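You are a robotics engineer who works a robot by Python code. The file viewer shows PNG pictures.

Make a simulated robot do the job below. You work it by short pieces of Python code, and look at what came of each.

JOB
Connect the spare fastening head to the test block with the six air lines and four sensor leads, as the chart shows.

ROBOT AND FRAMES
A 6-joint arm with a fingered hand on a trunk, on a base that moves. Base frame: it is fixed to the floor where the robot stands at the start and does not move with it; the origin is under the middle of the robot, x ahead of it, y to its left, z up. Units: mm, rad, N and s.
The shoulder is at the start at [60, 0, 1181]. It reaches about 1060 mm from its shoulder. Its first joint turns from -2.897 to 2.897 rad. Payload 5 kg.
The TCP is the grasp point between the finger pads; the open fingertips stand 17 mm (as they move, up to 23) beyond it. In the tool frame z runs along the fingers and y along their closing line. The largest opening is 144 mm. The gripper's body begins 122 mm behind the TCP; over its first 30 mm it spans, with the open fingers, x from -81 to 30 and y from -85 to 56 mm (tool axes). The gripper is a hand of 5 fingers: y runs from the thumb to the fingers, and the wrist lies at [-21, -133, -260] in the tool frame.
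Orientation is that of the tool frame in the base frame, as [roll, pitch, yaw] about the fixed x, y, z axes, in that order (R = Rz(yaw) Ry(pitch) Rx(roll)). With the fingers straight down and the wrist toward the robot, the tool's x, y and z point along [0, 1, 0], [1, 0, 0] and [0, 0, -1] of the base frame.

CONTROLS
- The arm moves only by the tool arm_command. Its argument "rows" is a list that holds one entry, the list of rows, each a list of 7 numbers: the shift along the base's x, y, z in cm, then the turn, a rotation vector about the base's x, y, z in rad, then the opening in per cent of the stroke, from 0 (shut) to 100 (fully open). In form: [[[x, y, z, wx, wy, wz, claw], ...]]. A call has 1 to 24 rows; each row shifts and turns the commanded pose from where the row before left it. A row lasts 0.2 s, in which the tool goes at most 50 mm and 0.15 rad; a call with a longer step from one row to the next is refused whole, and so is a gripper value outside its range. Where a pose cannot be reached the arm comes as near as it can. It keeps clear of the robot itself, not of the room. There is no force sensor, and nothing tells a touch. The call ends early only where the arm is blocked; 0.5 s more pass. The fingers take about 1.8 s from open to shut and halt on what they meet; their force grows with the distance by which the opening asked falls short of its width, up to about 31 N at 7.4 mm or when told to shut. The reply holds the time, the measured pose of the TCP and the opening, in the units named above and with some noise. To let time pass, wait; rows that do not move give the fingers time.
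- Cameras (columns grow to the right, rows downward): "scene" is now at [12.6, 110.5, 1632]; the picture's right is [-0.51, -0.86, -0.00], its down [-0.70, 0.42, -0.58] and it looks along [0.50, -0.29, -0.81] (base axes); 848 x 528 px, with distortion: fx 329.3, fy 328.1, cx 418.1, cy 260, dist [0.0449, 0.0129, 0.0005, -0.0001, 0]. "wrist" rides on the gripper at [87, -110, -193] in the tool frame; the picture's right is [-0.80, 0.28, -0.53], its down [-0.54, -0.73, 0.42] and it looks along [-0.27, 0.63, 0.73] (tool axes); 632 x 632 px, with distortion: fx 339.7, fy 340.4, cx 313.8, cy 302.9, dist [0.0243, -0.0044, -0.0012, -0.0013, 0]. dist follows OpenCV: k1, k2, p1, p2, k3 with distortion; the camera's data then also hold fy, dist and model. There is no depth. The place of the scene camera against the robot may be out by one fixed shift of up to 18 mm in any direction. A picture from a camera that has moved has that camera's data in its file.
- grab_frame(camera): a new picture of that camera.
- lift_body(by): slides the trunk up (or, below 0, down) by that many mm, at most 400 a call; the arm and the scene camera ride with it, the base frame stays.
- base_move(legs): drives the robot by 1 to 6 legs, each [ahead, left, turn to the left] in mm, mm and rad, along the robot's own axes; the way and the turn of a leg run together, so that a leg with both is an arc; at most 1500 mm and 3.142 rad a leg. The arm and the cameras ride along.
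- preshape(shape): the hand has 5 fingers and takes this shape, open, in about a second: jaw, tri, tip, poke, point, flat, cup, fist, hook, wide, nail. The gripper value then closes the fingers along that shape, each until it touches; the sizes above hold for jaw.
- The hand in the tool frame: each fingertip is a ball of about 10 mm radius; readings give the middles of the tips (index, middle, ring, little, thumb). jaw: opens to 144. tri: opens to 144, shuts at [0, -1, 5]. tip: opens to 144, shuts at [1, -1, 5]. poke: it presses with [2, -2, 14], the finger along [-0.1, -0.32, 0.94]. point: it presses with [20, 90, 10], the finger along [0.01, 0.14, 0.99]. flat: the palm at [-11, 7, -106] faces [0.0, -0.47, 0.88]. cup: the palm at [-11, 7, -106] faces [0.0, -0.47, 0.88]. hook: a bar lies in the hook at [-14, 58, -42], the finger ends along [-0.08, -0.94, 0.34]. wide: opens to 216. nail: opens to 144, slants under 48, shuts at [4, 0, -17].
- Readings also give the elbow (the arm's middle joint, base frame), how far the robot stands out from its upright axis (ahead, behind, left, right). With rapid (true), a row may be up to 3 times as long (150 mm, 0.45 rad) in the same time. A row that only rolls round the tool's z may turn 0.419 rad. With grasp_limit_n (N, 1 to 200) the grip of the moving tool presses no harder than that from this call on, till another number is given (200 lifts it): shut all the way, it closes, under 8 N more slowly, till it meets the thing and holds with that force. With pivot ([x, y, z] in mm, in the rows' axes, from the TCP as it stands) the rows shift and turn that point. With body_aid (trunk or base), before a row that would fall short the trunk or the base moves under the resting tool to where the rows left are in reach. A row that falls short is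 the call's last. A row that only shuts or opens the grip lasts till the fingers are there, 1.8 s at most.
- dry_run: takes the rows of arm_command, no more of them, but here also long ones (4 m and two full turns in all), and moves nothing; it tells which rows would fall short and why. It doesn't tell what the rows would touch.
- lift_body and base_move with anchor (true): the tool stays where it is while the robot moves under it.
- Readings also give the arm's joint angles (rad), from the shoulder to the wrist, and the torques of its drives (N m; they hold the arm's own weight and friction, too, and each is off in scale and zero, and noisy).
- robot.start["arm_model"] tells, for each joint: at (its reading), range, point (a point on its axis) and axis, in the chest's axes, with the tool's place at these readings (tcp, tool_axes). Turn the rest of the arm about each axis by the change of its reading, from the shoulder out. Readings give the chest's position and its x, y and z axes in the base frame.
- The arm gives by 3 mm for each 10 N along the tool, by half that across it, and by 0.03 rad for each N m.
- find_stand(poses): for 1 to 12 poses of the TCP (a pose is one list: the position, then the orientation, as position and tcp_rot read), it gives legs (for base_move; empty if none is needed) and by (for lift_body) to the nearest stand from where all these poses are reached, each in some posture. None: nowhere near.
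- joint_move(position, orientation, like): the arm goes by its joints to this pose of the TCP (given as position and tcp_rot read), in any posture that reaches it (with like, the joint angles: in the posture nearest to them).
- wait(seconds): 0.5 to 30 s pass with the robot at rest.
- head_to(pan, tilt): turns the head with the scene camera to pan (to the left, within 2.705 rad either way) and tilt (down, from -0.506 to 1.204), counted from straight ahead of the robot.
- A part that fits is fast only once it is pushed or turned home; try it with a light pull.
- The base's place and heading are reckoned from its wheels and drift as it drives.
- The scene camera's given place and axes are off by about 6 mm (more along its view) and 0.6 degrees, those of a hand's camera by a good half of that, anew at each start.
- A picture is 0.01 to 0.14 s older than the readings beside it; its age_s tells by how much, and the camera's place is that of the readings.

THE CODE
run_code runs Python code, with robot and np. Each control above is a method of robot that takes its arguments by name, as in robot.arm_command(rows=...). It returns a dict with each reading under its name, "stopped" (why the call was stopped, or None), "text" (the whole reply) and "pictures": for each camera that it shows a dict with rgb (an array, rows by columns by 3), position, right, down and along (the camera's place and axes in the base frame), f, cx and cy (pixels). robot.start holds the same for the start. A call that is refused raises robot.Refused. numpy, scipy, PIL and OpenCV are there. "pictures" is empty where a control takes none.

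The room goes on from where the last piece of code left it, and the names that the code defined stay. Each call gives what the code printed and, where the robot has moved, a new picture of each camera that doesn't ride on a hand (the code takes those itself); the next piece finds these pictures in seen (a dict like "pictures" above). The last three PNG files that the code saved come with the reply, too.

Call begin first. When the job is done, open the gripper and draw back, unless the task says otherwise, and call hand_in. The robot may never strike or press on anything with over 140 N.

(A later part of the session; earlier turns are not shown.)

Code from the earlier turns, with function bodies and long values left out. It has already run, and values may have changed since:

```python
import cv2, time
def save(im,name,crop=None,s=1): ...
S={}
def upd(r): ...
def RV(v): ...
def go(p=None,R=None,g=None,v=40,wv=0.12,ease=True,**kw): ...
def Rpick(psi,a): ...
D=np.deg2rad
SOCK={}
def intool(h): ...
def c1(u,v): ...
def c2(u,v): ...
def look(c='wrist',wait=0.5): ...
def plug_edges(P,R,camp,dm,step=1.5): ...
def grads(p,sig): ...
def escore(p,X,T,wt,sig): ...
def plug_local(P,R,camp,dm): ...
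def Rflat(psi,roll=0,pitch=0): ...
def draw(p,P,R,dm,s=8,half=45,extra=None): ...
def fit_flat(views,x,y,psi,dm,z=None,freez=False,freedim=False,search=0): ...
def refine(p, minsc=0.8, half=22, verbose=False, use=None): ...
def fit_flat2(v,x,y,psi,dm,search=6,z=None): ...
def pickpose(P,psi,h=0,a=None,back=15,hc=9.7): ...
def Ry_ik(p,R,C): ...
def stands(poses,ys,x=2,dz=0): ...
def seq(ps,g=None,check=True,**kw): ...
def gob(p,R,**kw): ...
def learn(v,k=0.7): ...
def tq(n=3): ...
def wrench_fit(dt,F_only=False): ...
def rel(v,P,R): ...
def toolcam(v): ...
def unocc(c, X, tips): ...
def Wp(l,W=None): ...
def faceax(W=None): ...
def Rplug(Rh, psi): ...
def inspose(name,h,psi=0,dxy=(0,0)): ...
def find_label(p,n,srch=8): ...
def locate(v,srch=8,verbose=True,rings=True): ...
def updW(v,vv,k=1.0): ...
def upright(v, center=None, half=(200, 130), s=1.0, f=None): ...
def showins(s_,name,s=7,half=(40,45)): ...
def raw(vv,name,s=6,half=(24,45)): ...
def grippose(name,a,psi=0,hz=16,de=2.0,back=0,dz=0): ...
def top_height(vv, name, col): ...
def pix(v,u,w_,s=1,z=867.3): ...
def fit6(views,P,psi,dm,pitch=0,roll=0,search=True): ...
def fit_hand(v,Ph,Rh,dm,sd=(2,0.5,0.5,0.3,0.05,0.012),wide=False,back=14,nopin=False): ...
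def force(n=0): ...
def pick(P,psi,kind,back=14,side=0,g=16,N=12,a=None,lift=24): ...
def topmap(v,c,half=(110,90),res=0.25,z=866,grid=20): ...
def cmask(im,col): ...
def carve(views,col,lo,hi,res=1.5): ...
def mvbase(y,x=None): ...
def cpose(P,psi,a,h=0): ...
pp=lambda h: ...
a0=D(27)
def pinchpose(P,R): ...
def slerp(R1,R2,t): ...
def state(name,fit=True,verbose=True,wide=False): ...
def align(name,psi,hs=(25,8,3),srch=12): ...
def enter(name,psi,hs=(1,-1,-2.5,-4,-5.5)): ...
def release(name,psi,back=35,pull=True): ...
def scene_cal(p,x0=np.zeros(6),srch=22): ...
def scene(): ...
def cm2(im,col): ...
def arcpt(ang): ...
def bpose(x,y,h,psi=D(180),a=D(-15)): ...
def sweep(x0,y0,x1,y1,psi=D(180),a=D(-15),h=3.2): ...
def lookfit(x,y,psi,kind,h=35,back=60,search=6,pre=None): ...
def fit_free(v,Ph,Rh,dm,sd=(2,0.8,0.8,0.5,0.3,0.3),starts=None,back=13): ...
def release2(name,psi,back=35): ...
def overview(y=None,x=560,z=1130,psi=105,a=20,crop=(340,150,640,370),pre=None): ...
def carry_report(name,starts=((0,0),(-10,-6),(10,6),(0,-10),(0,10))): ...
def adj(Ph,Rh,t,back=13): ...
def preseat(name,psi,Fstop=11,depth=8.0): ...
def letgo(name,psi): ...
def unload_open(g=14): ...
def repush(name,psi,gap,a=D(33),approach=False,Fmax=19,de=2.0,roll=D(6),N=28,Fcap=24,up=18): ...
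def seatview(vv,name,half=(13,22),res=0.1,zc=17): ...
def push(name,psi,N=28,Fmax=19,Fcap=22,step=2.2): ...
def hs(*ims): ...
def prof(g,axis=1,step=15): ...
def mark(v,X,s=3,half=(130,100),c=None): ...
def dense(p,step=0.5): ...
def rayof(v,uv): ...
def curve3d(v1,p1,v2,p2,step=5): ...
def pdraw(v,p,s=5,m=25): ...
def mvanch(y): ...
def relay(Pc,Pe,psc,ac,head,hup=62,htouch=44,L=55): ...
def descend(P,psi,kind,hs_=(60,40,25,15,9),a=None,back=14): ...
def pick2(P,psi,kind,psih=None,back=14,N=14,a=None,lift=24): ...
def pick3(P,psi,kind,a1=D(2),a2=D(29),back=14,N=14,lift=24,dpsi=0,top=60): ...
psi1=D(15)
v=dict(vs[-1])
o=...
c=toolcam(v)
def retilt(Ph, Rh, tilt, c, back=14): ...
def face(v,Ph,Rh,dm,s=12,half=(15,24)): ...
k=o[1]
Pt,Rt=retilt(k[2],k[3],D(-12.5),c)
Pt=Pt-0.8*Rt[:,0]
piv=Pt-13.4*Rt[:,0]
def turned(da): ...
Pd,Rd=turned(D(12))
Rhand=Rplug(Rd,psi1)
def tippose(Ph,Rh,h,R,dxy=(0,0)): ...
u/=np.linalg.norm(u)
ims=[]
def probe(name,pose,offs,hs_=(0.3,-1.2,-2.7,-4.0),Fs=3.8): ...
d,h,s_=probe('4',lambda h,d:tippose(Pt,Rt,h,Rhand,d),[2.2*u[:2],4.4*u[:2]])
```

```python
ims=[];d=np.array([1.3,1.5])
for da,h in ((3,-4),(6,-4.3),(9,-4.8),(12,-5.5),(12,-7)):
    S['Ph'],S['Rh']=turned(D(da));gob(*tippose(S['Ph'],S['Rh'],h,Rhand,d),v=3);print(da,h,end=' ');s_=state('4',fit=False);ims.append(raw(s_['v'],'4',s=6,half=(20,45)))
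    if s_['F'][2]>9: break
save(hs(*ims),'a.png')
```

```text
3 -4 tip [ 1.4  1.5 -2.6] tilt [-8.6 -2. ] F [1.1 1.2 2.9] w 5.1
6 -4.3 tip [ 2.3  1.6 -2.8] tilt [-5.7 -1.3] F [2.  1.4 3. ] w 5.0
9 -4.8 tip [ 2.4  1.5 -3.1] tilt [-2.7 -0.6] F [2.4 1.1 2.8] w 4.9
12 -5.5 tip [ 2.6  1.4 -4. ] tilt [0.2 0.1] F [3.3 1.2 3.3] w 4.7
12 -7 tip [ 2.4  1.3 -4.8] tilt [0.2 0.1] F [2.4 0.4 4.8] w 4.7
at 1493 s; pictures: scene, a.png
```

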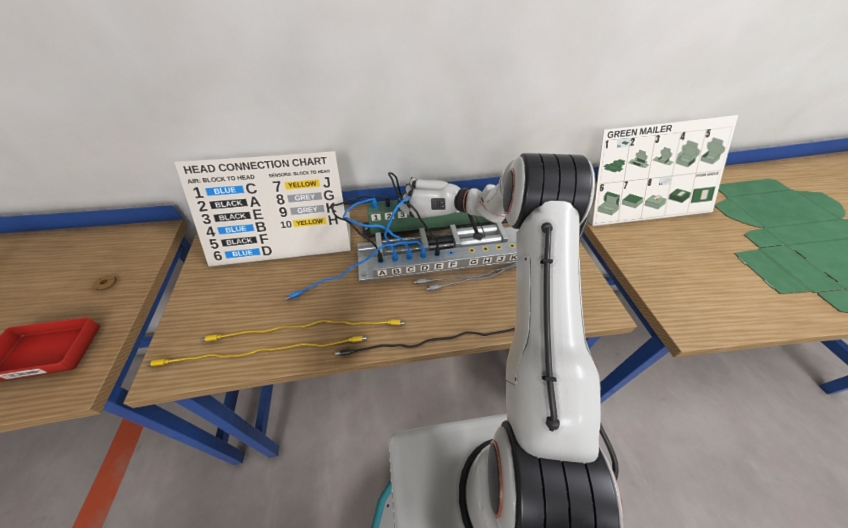

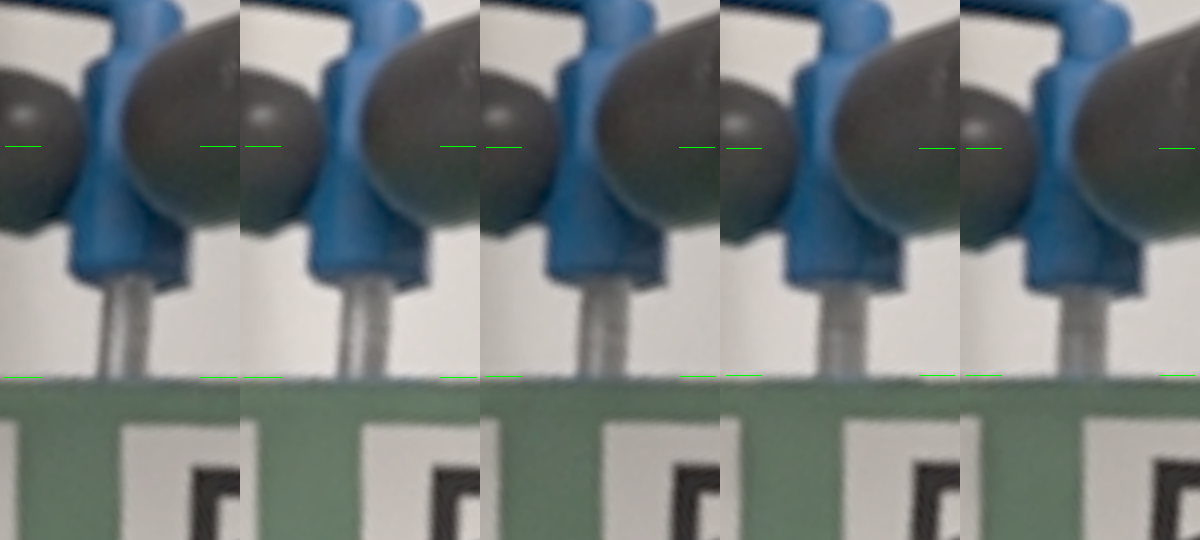

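```python
ims=[]
for da,h in ((14,-8.5),(14,-10.2),(14,-12),(14,-13.8)):
    S['Ph'],S['Rh']=turned(D(da));gob(*tippose(S['Ph'],S['Rh'],h,Rhand,d),v=3);print(da,h,end=' ');s_=state('4',fit=False);ims.append(raw(s_['v'],'4',s=6,half=(20,45)))
    if s_['F'][2]>9.5 and s_['tip'][2]<-7: break
print(s_['v']['position']);save(hs(*ims),'a.png')
```

```text
14 -8.5 tip [ 2.3  1.2 -7.2] tilt [2.1 0.6] F [ 2.8 -0.6  3.5] w 4.6
14 -10.2 tip [ 2.2  1.2 -7.9] tilt [2.2 0.5] F [ 2.1 -0.5  5.9] w 4.6
14 -12 tip [ 1.9  1.  -8.8] tilt [2.1 0.5] F [ 1.  -0.5  8.4] w 4.6
14 -13.8 tip [  1.6   0.9 -10.3] tilt [2.2 0.6] F [ 0.8 -0.2  9.1] w 4.6
[ 675.331 -489.563  954.698]
at 1497 s; pictures: scene, a.png
```

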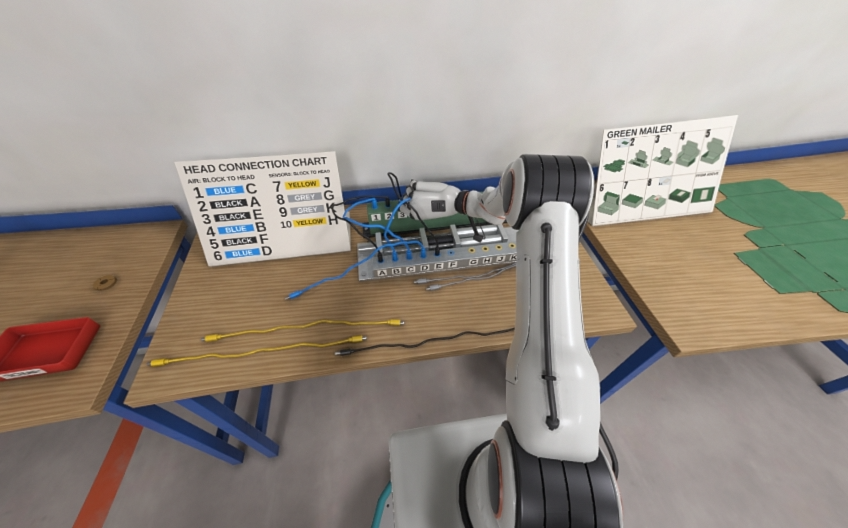

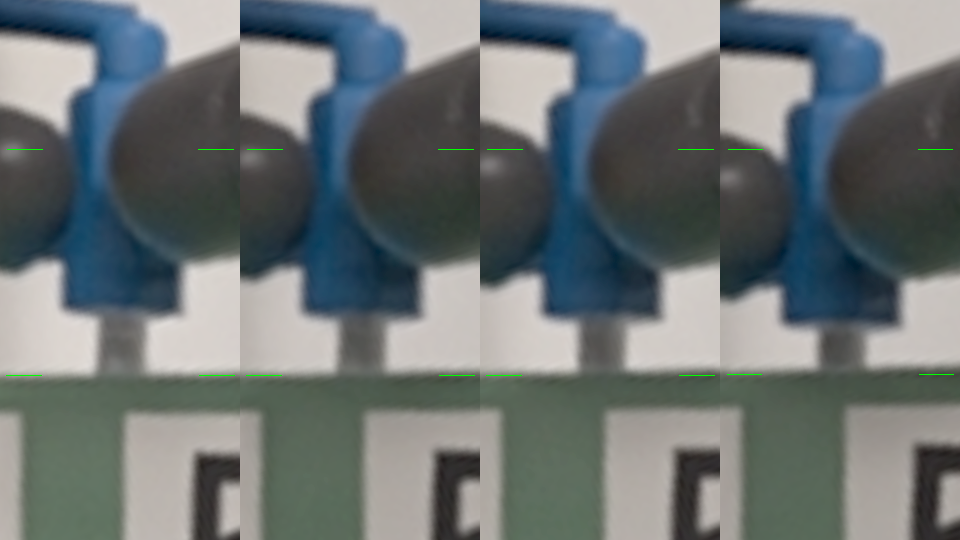

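```python
gob(*tippose(S['Ph'],S['Rh'],h+2.2,Rhand,d),v=3);go(g=13,grasp_limit_n=5)
ims=repush('4',psi1,5.8)
save(hs(*ims[:10]),'a.png')
```

```text
-2.2 [0. 0.] [-0.6  1.  -0.9] [-1.8 -0.   2. ] 4.2 -0.4
-4.4 [ 0.4 -0.7] [-0.3  0.9 -1.3] [-3.6  0.3  6.8] 4.3 -0.4
-6.6 [ 0.6 -1.3] [-0.1  0.8 -1.9] [-4.9  1.5  9.8] 4.6 -1.9
-8.8 [ 0.6 -1.8] [-0.2  0.5 -3.1] [-5.8  3.  12.4] 4.9 -1.9
-11.0 [ 0.6 -2.2] [-0.4  0.2 -6.7] [-5.2  3.3  9.7] 4.9 -1.9
-13.2 [ 0.8 -2.2] [-0.5  0.2 -7.4] [-5.1  3.9 11.1] 5.0 -2.1
-15.4 [ 1.2 -2.2] [-0.3  0.1 -7.8] [-7.9  5.  16.6] 5.3 -2.1
-17.6 [ 1.4 -2.2] [-0.4 -0.  -8. ] [-7.7  5.8 18.1] 5.6 -2.1
-19.8 [ 1.7 -2.2] [-0.4 -0.1 -8.4] [-8.2  5.8 21. ] 5.3 -1.7
at 1515 s; pictures: scene, a.png
```

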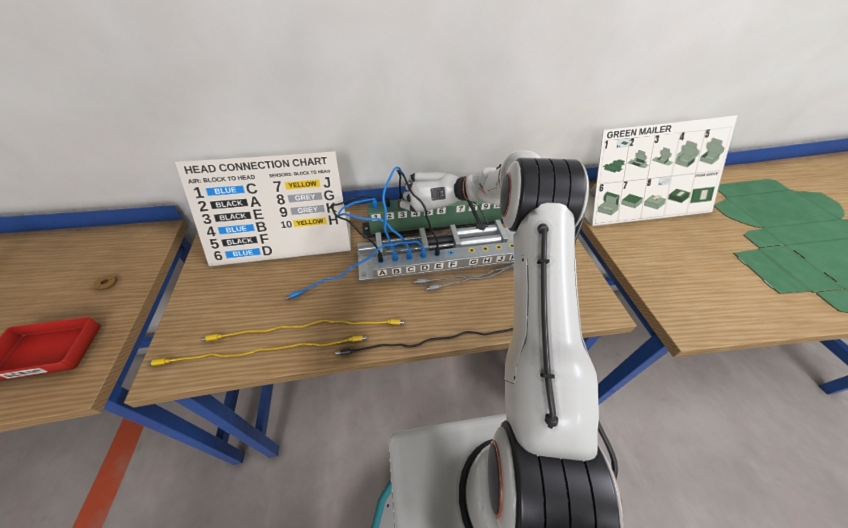

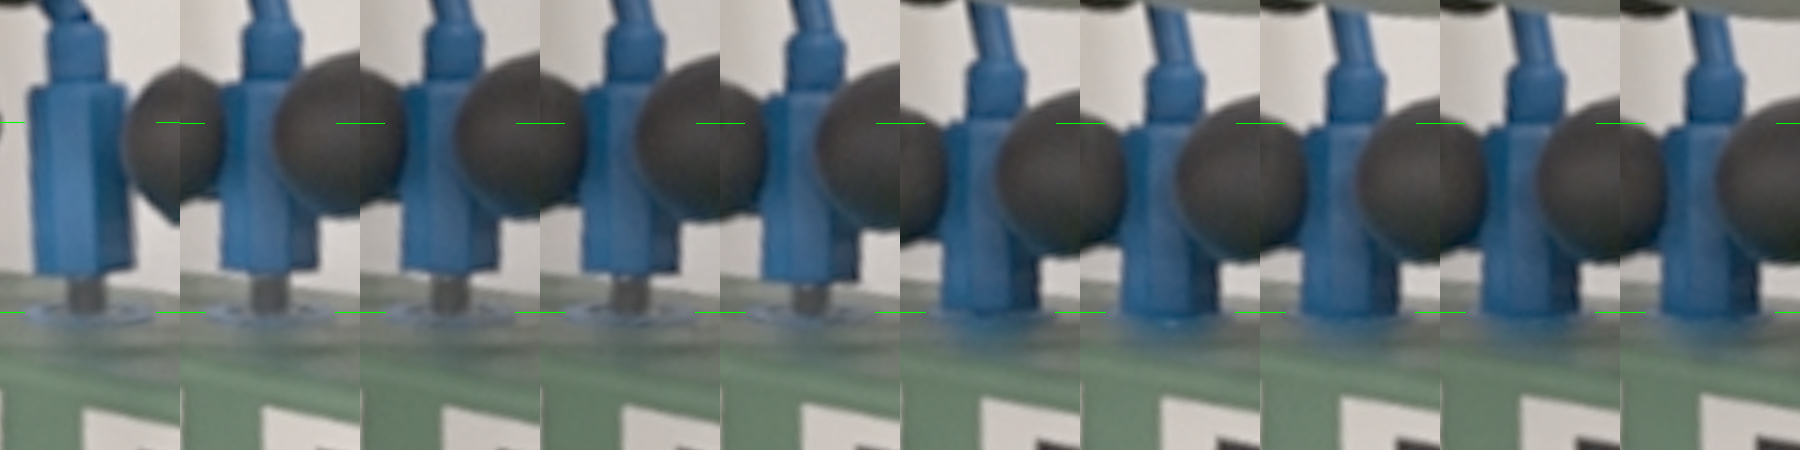

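```python
def ease2():
    r=S['rp'];r['dxy']=r['dxy']*0.2;r['dz']+=1.5;p,R=r['gp'](dz=r['dz']);gob(p+[*r['dxy'],0],R,v=4);upd(robot.wait(seconds=0.5));r['F']=force()[2]
def exit_block(psi,names,dy=200,done=30):
    e=np.array([np.cos(psi),np.sin(psi),0]);p0=S['pc'].copy()-e*(34-done);R0=S['Rc'].copy()
    seq([(p0+[0,0,10],R0),(p0+[0,-80,14],R0)],v=10);v=look();vv=locate(v,5,False);ims=[seatview(vv,n) for n in names] if vv else []
    if vv: updW(v,vv)
    seq([(p0+[0,-dy,30],R0)],v=15);robot.wait(seconds=1);v=look();sc=scene()
    save(hs(*ims,upright(v,(780,-340,1020),s=1.2,half=(260,220))[0]),'w.png');return v,sc
ease2();ims=release2('4',psi1,back=30)
v,sc=exit_block(psi1,'34')
save(hs(ims[0],cv2.resize(sc['rgb'][130:380,280:560],None,fx=4,fy=4,interpolation=cv2.INTER_CUBIC)),'a.png')
```

```text
unload -12.3 9.2; unload -8.9 3.6; unload -7.2 1.4; unload -6.2 -0.7; unload -5.4 -2.6;
at 1532 s; pictures: scene, w.png, a.png
```

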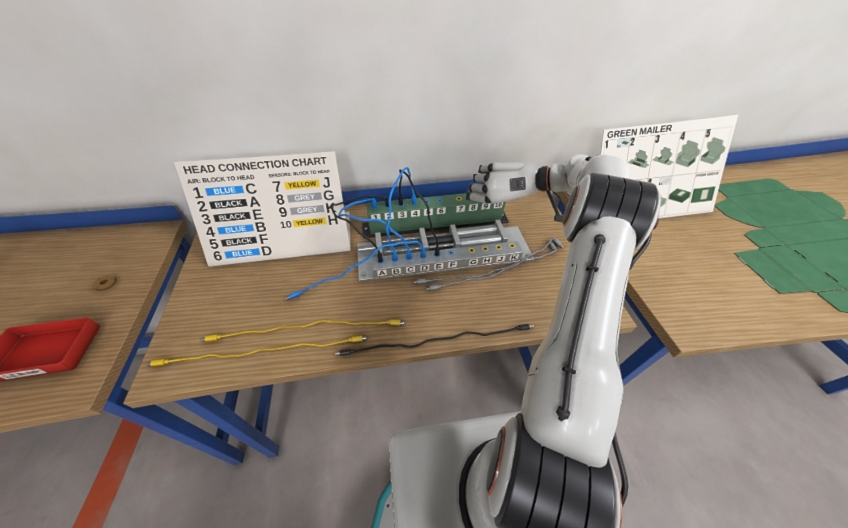

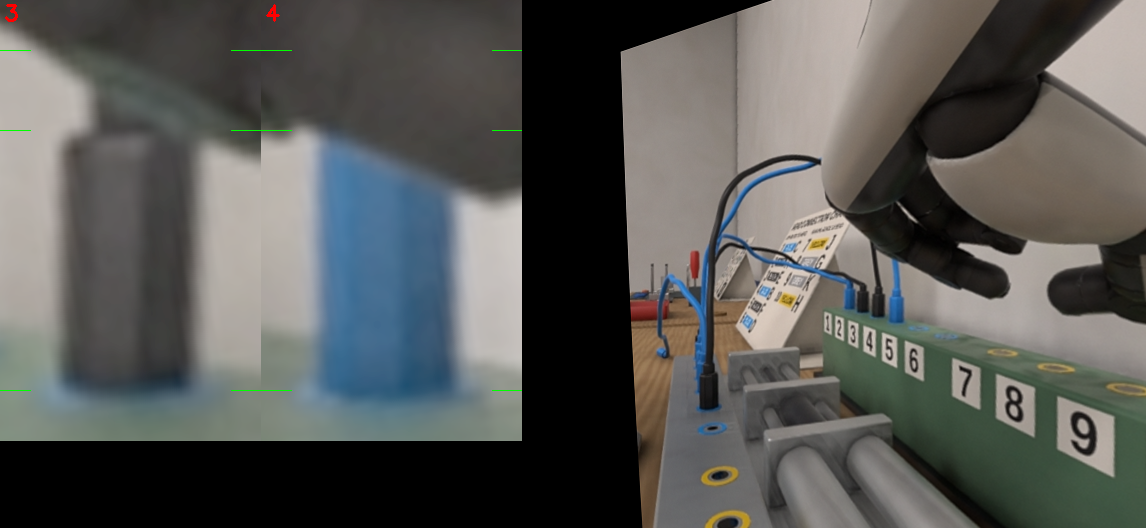

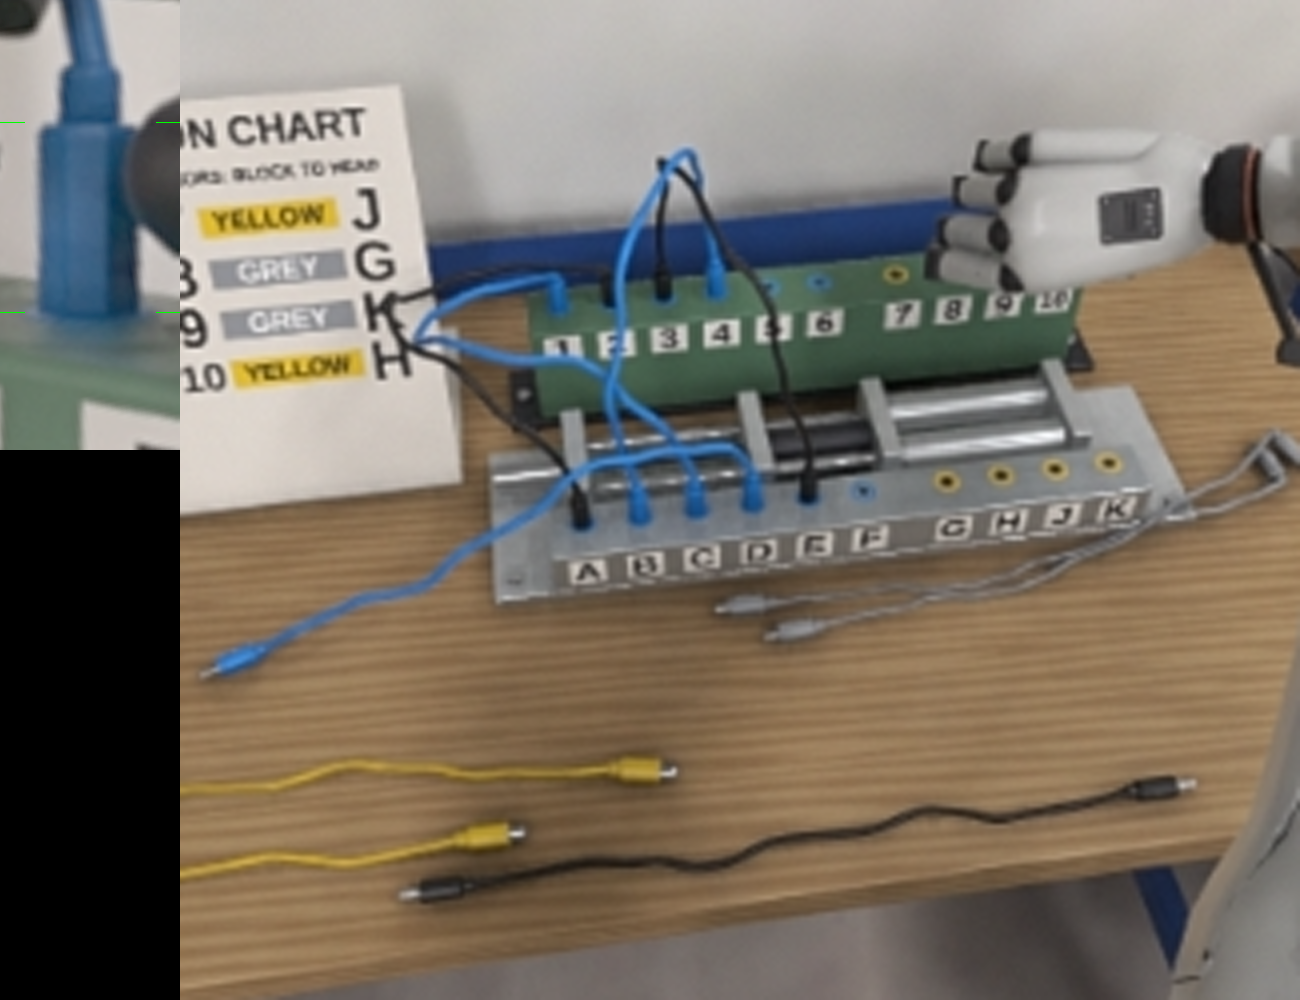

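```python
seq([(S['pc']+[-30,-60,100],S['Rc']),pinchpose([560,-640,1120],Rpick(D(185),D(-20)))],v=30)
mvanch(-740)
P,psi,img=lookfit(418,-575,D(268),'air',search=10,pre=[pinchpose([470,-580,1040],Rpick(D(235),D(15)))])
save(img,'b.png')
ok=pick(P,psi,'air',back=14,N=24);print(ok)
```

```text
[-3.3, -738.2, -0.004]
None [ 567.2 -638.6 1107.2]
plug [ 416.19  -581.128  867.3  ] 271.1 124
 h 8 [-0.304  1.103 -0.297] [ 0.005  0.189 -0.081]
 h 4 [ 0.395 -0.015 -0.118] [-0.066 -0.048 -0.37 ]
 h 2 [-1.073  0.203  0.058] [ 0.509  0.378 -0.156]
 h 0.7 [-0.583  0.633  1.027] [-0.106 -0.288  2.098]
 h -0.6 [-0.397  0.636  0.55 ] [0.656 0.685 4.178]
 shut 11.2 [  5.4  14.  -15.8] [  4.2 -18.3 -19. ] [0.787 0.286 3.09 ]
 table fit [ 0.37  -0.771 -0.     1.277  0.003  0.011] 134 [13.682 -1.339 -7.053] [0.891 0.003 0.454]
 lifted 7.3 [  5.9  13.4 -16. ] [  2.6 -15.6 -17.5] [ 0.292  0.657 -0.538  7.672 -3.689 -0.203] 132
True
at 1565 s; pictures: scene, b.png, a.png
```

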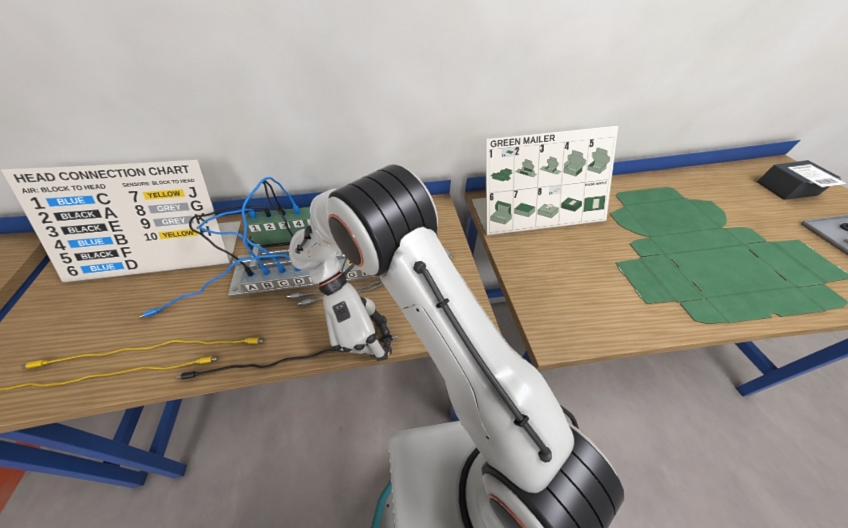

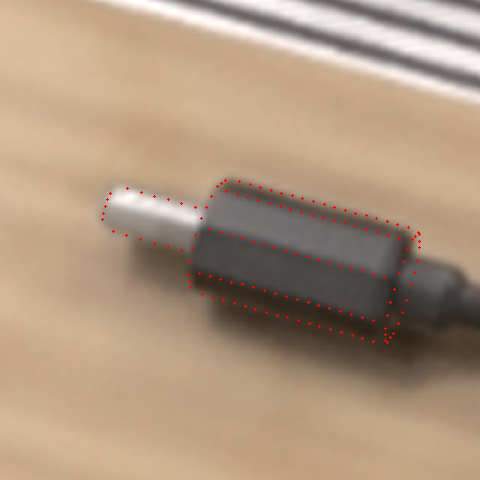

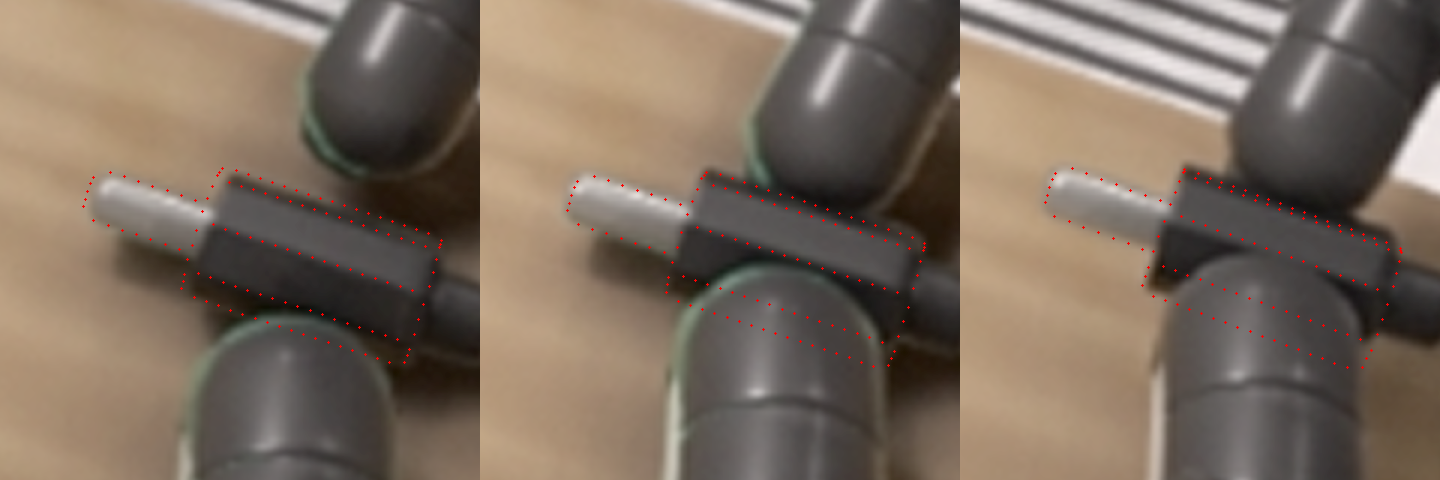

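```python
S['Ph0'],S['Rh0']=S['Ph'],S['Rh'];psi1=D(15)
seq([pinchpose([460,-565,930],Rpick(D(245),a0)),pinchpose([520,-530,945],Rpick(D(210),a0))],v=15,wv=0.06);print(S['w']);v1=look()
mvanch(-360)
pe,Re=inspose('F',20,psi1,(-60,0));R0=S['Rc'].copy()
ps=[pinchpose([550,-490,952],slerp(R0,Re,0.35)),pinchpose([580,-455,958],slerp(R0,Re,0.7)),(pe,Re)]
for p in ps: seq([p],v=15,wv=0.06);print(S['w'],end=' ')
o=carry_report('F');v=look(wait=0);save(hs(upright(v,s=1.6,half=(260,190))[0],v1['rgb']),'w.png')
```

```text
7.0
[-3.4, -356.6, -0.003]
None [ 515.5 -531.6  929.1]
5.4 5.4 5.4 5.4 [  4.8  11.8 -16.2   4.7 -14.9 -18.1]
(0, 0) [ 0.9  0.5 -0.6 21.2 -4.9 -2.3] 138.7
(-10, -6) [ 1.5  0.1 -0.2  8.9 -4.4 -2.6] 136.0
(10, 6) [-0.4  1.5 -0.9  3.2  8.9  2.3] 110.1
(0, -10) [ 0.6  0.3 -0.2  3.9 -2.9 -2.7] 139.0
(0, 10) [ 1.   0.3 -0.7 16.9 -1.1 -5.1] 135.3
at 1589 s; pictures: scene, a.png, w.png
```

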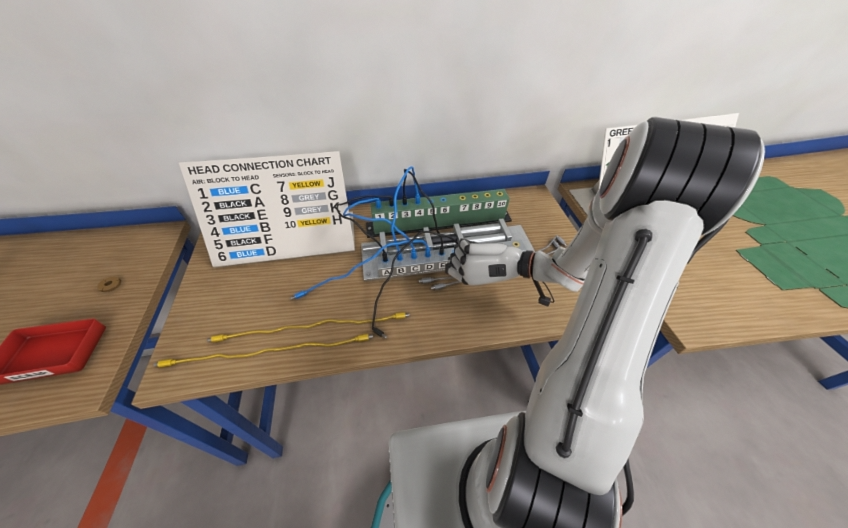

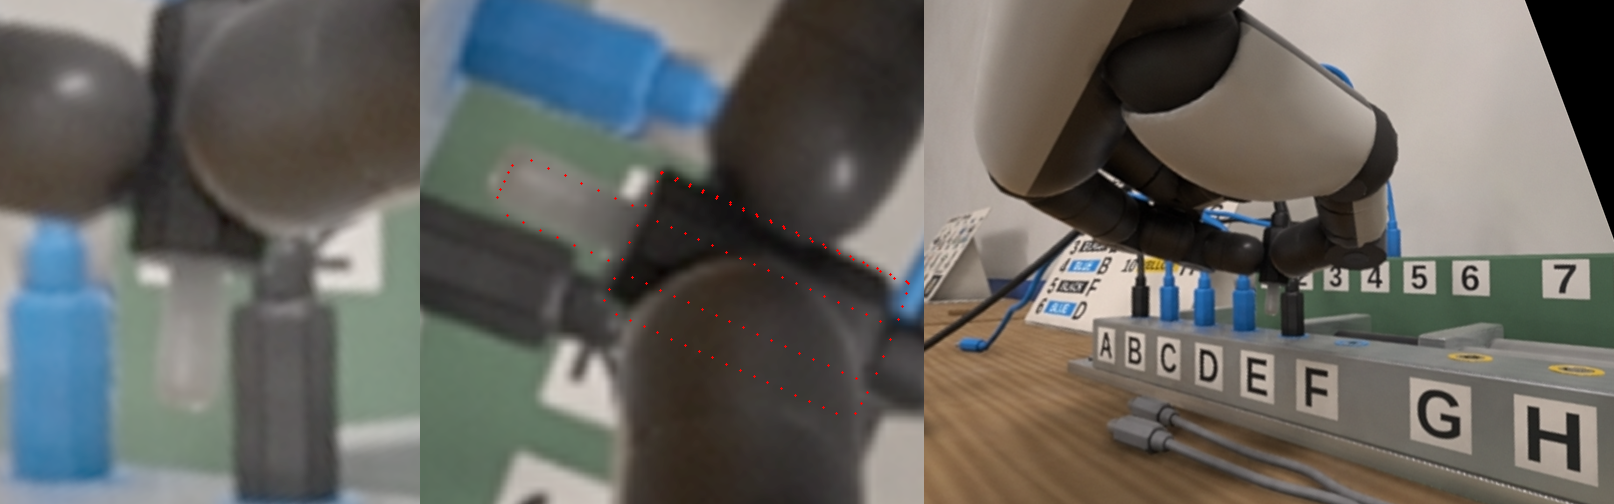

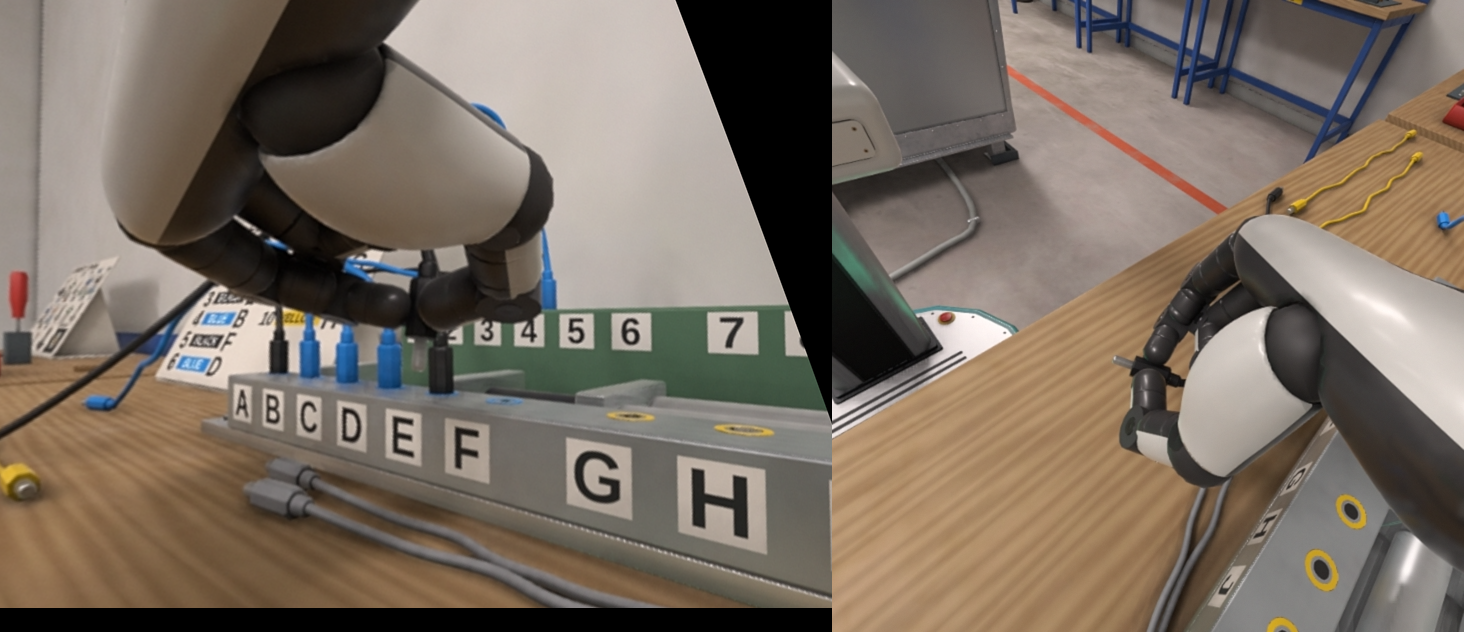

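```python
S['Ph0'],S['Rh0']=S['Ph'],S['Rh']=o[0][2:]
ims=align('F',psi1,hs=(20,8,3),srch=16);print(S['w']);v=look(wait=0);print(v['position'])
save(hs(*ims,face(v,S['Ph'],S['Rh'],S['dm'],s=9)),'a.png')
```

```text
loc 5 6 7 A B C D E F G H [ 2.139 -2.664  0.018  1.662  0.113 -1.506] res 0.10
fit [ 1.   0.3 -0.3 16.4 -2.4 -0. ] 110
tip [ 1.9 -0.1 20.4] tilt [4.  0.2] fit [ 0.3  0.2 -0.2 -1.5  1.7  0.1] 136 F [0. 0. 0.] w 5.4
tip [-1.1  0.5  9.2] tilt [-1.9 -0.1] fit [-0.3  0.  -0.1  1.4 -0.3 -0. ] 118 F [0. 0. 0.] w 5.4
tip [ 0.1 -0.4  1.8] tilt [-0.  0.] fit [ 0.4 -0.  -0.2  1.3 -0.6 -0.1] 118 F [0. 0. 0.] w 5.4
5.4
[ 497.366 -580.433  929.349]
at 1595 s; pictures: scene, a.png
```

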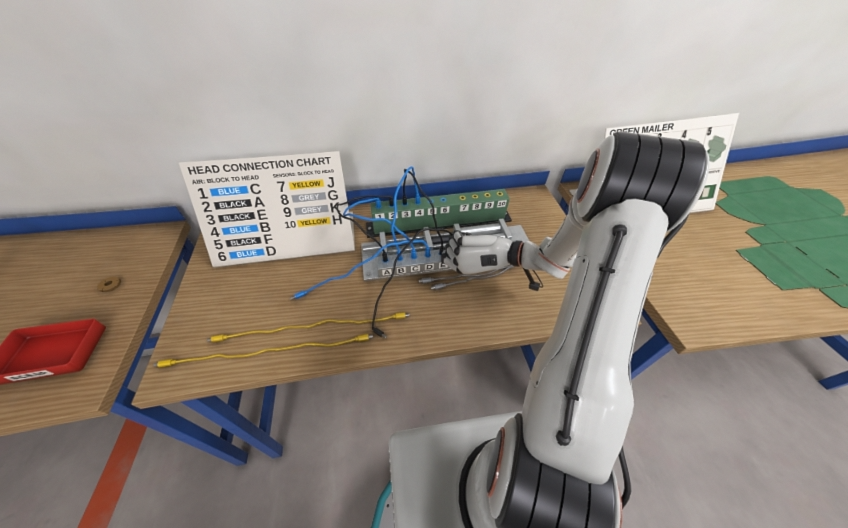

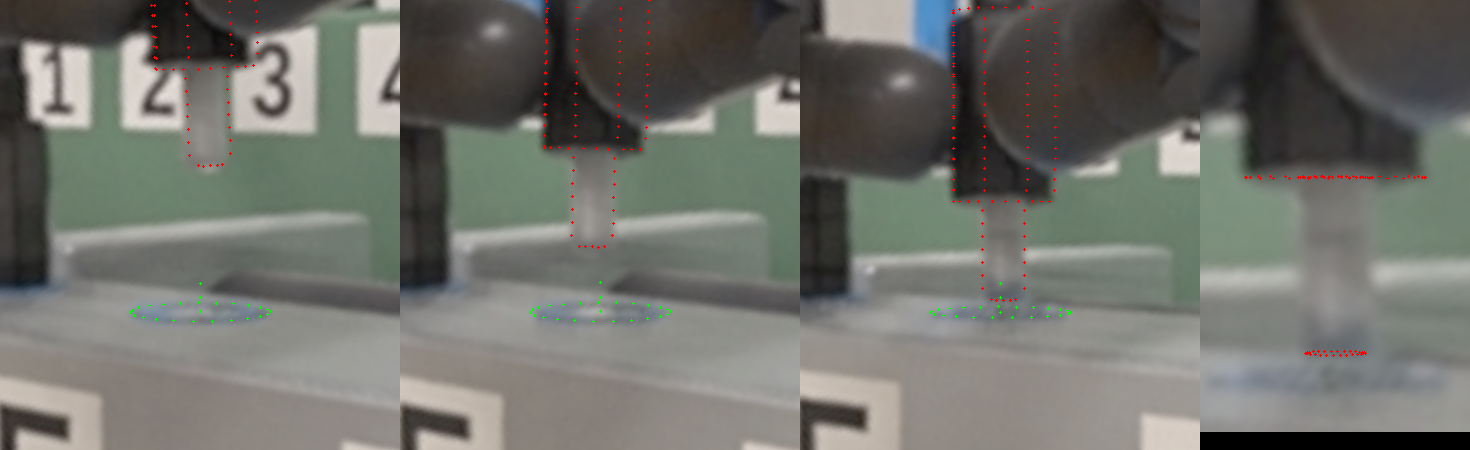

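```python
ims=enter('F',psi1)
save(hs(*ims),'a.png')
```

```text
1 [0. 0.] tip [0.4 0.5 0.8] tilt [-0.  0.] F [-0.8 -0.7  0.3] w 5.4
-1 [0. 0.] tip [ 0.5  0.4 -0.7] tilt [-0.1 -0. ] F [0.2 0.2 3.1] w 5.5
-2.5 [0. 0.] tip [-0.1  0.3 -0.9] tilt [-0.  -0.1] F [0.9 0.7 6.4] w 4.8
-4 [0. 0.] tip [ 0.2 -0.1 -1.1] tilt [-0. -0.] F [-0.3  2.2 10.1] w 4.8
at 1601 s; pictures: scene, a.png
```

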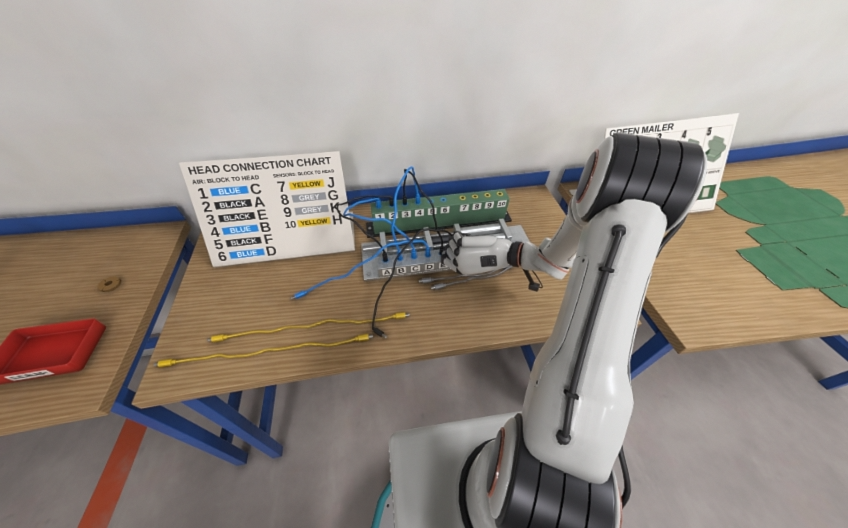

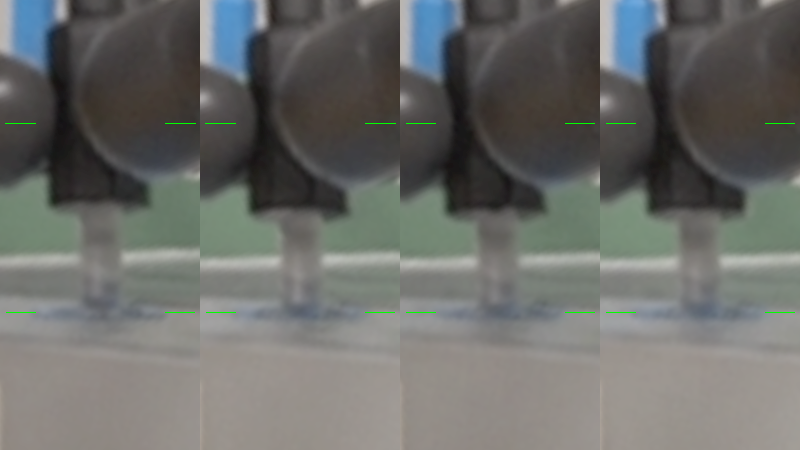

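```python
gob(*inspose('F',5,psi1),v=4);gob(*inspose('F',50,psi1,(-25,-25)),v=10)
def avglook(n=3):
    vs=[look() for i in range(n)];v=dict(vs[-1]);v['rgb']=np.mean([x['rgb'] for x in vs],0).astype(np.uint8);return v
v=avglook();c=toolcam(v)
o=fit_free(v,S['Ph'],S['Rh'],S['dm'],sd=(2,1.0,1.0,0.5,0.3,0.3),starts=((0,0),(-6,-4),(-12,-6)));o.sort(key=lambda a:-a[0])
k=o[0];ims=[]
for t in (0,-4,-8,-12):
    P_,R_=retilt(k[2],k[3],D(t),c);print(t,P_.round(1),R_[:,0].round(3),np.rad2deg(np.arctan2(R_[2,0],R_[0,0])).round(1));ims.append(face(v,P_,R_,S['dm']))
im0,_=upright(v,v['tp']+v['tR']@S['Ph'],half=(17,24),s=12)
save(hs((255*(im0/255.)**0.5).astype(np.uint8),*ims),'a.png');print(S['w'],v['tips'][[0,4]])
```

```text
(0, 0) [-0.3 -0.1  0.   6.3  2.7 -0.9] 164.5
(-6, -4) [-1.3 -0.6  1.   4.5 -2.9 -9.2] 117.1
(-12, -6) [ -1.9  -1.1   0.9  -1.4 -10.8  -9.4] 127.1
0 [14.9 -1.8 -7.4] [0.937 0.042 0.348] 20.4
-4 [15.2 -2.2 -8.2] [0.957 0.009 0.29 ] 16.9
-8 [15.5 -2.7 -9. ] [ 0.973 -0.025  0.231] 13.4
-12 [15.8 -3.2 -9.8] [ 0.984 -0.058  0.171] 9.8
5.6 [[  4.8  11.8 -16.2]
 [  3.7 -15.4 -17.6]]
at 1606 s; pictures: scene, a.png
```

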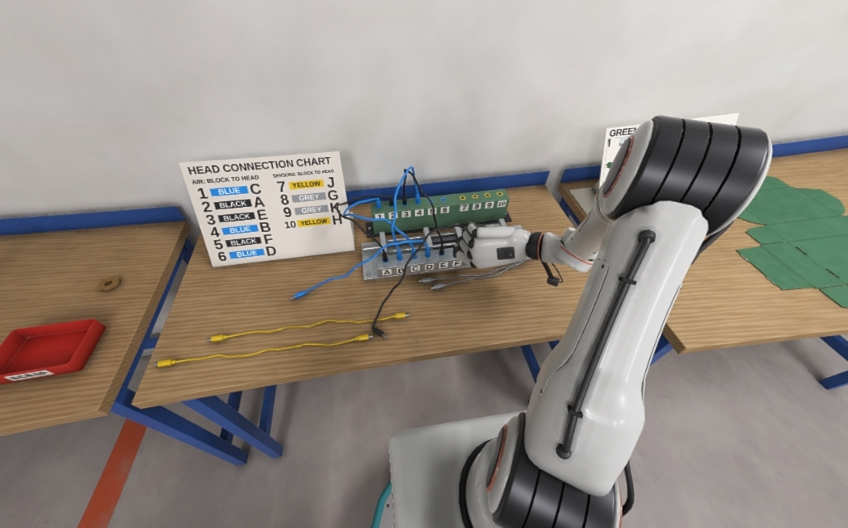

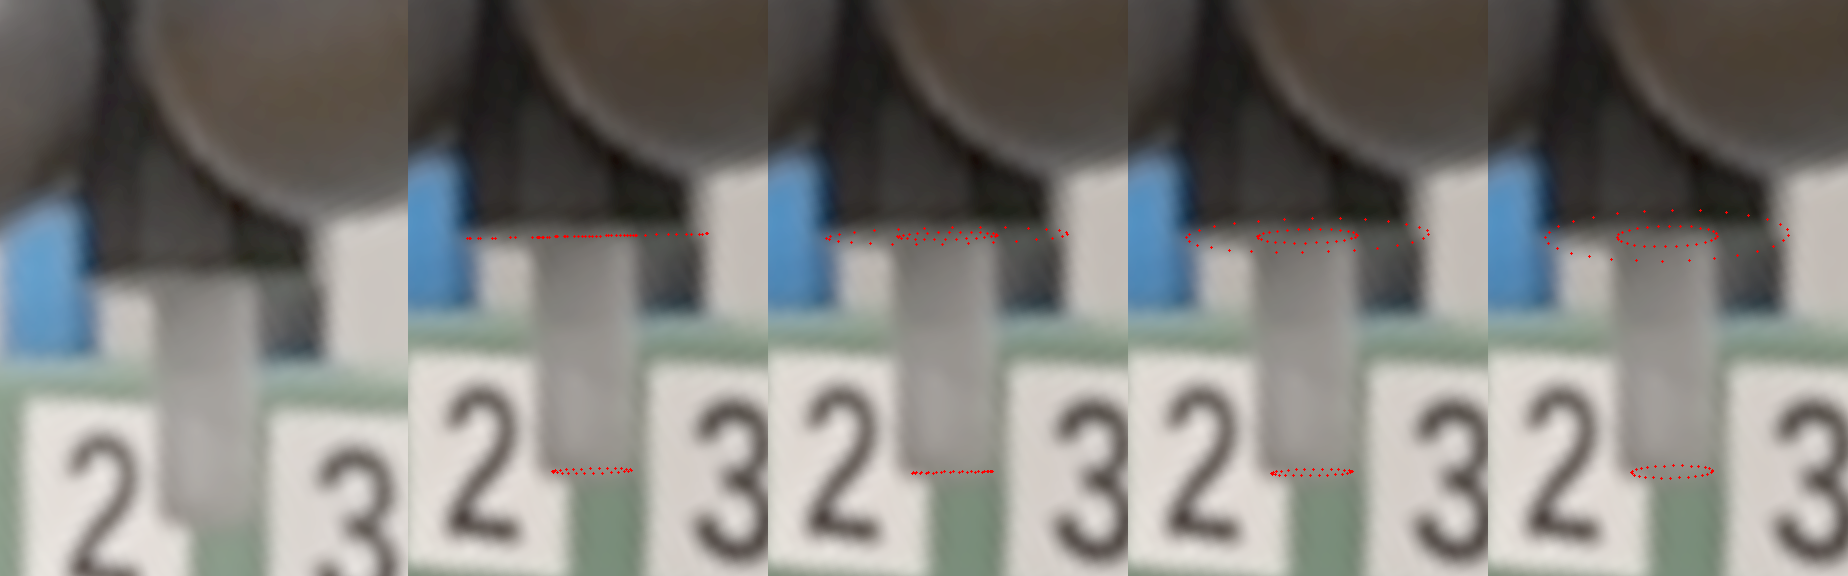

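```python
def settilt(name,psi,Pt,Rt,da):
    piv=Pt-13.4*Rt[:,0];Lp=S['dm']['Lp']
    def turned(x):
        R=RV([0,-x,0])@Rt;return piv+13.4*R[:,0],R
    Rhand=Rplug(turned(da)[1],psi)
    def tp(x,h,d=(0,0)):
        S['Ph'],S['Rh']=turned(x);return SOCK[name]+[d[0],d[1],h]-Rhand@(S['Ph']+Lp*S['Rh'][:,0]),Rhand
    S['tl']=dict(tp=tp,da=da,name=name)
def tilt_probe(offs=(0,2,-2,4)):
    global ims
    name=S['tl']['name'];tp=S['tl']['tp'];ims=[]
    for h in (14,4,2.5):
        gob(*tp(0,h),v=6,wv=0.05);s_=state(name,fit=False);learn(s_['v'],0.9)
    print(s_['v']['position']);S['t0']=tq(2);ims.append(raw(s_['v'],name,s=5,half=(20,45)))
    u=SOCK[name]-s_['v']['position'];u[2]=0;u/=np.linalg.norm(u)
    d,h,s_=probe(name,lambda h,d:tp(0,h,d),[x*u[:2] for x in offs]);S['tl'].update(d=d,h=h);return ims
def tilt_in(Fs=9):
    T=S['tl'];name=T['name'];h=T['h'];d=T['d'];ims=[]
    n=max(int(np.ceil(T['da']/D(3))),1)
    for x in np.linspace(0,T['da'],n+1)[1:]:
        h-=0.5;gob(*T['tp'](x,h,d),v=3);print(round(np.rad2deg(x)),round(h,1),end=' ');s_=state(name,fit=False);ims.append(raw(s_['v'],name,s=5,half=(18,45)))
    for i in range(6):
        h-=1.7;gob(*T['tp'](T['da'],h,d),v=3);print(round(h,1),d.round(1),end=' ');s_=state(name,fit=False);ims.append(raw(s_['v'],name,s=5,half=(18,45)))
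        if (s_['F'][2]>Fs and s_['tip'][2]<-6.5) or s_['F'][2]>14 or s_['tip'][2]<-10: break
    T['h']=h;T['F']=s_['F'][2];return ims
def tilt_letgo():
    T=S['tl'];gob(*T['tp'](T['da'],T['h']+max(T['F']-3,0)/3,T['d']),v=3);go(g=13,grasp_limit_n=5)
Pt,Rt=retilt(k[2],k[3],D(-6),c);settilt('F',psi1,Pt,Rt,D(5))
ims=tilt_probe()
save(hs(*ims),'a.png')
```

```text
tip [-0.1 -0.8 14. ] tilt [-5.  -1.5] F [-0.1 -0.2 -0.2] w 5.6
tip [-0.8  0.7  4.6] tilt [-5. -1.] F [-0.2 -0.7  0.1] w 5.0
tip [0.6 0.  1.4] tilt [-4.8 -1.4] F [-0.1 -0.6  0.6] w 5.0
[ 494.721 -574.071  919.491]
[0. 0.] 0.3 tip [-0.2  0.1  0.7] tilt [-4.8 -1.4] F [0.3 0.2 0.2] w 5.0
[0. 0.] -1.2 tip [-0.1 -0.1 -0.3] tilt [-4.8 -1.4] F [-0.1 -0.4  0.5] w 5.0
[0. 0.] -2.7 tip [-0.2 -0.3 -2.3] tilt [-4.8 -1.4] F [-0.7 -1.   0.6] w 4.9
[0. 0.] -4.0 tip [-0.2 -0.5 -3. ] tilt [-4.8 -1.4] F [-0.1 -0.5  3.2] w 5.0
at 1617 s; pictures: scene, a.png
```

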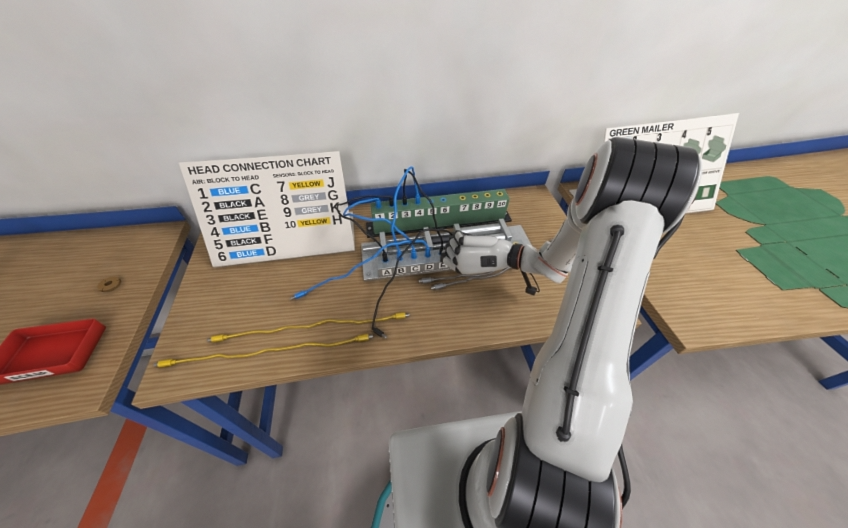

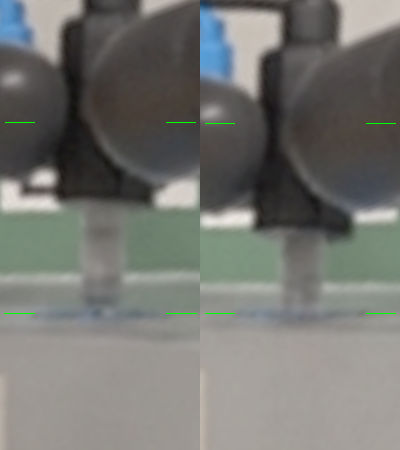

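```python
ims=tilt_in();save(hs(*ims),'a.png')
```

```text
2 -4.5 tip [ 0.4 -0.5 -3.9] tilt [-2.4 -0.8] F [ 0.6 -1.6  3.2] w 4.9
5 -5.0 tip [ 1.3 -0.2 -4.2] tilt [ 0.1 -0.2] F [ 1.4 -1.   3.6] w 4.8
-6.7 [0. 0.] tip [ 1.1 -0.4 -5.1] tilt [ 0.1 -0.2] F [ 1.5 -0.9  5.2] w 4.8
-8.4 [0. 0.] tip [ 1.  -0.5 -7.4] tilt [ 0.  -0.2] F [ 0.6 -0.7  4.2] w 4.9
-10.1 [0. 0.] tip [ 0.7 -0.6 -7.8] tilt [ 0.1 -0.2] F [ 1.6 -0.3  6.9] w 4.9
-11.8 [0. 0.] tip [ 0.6 -0.8 -8.7] tilt [ 0.1 -0.2] F [0.4 0.3 9.3] w 4.9
at 1623 s; pictures: scene, a.png
```

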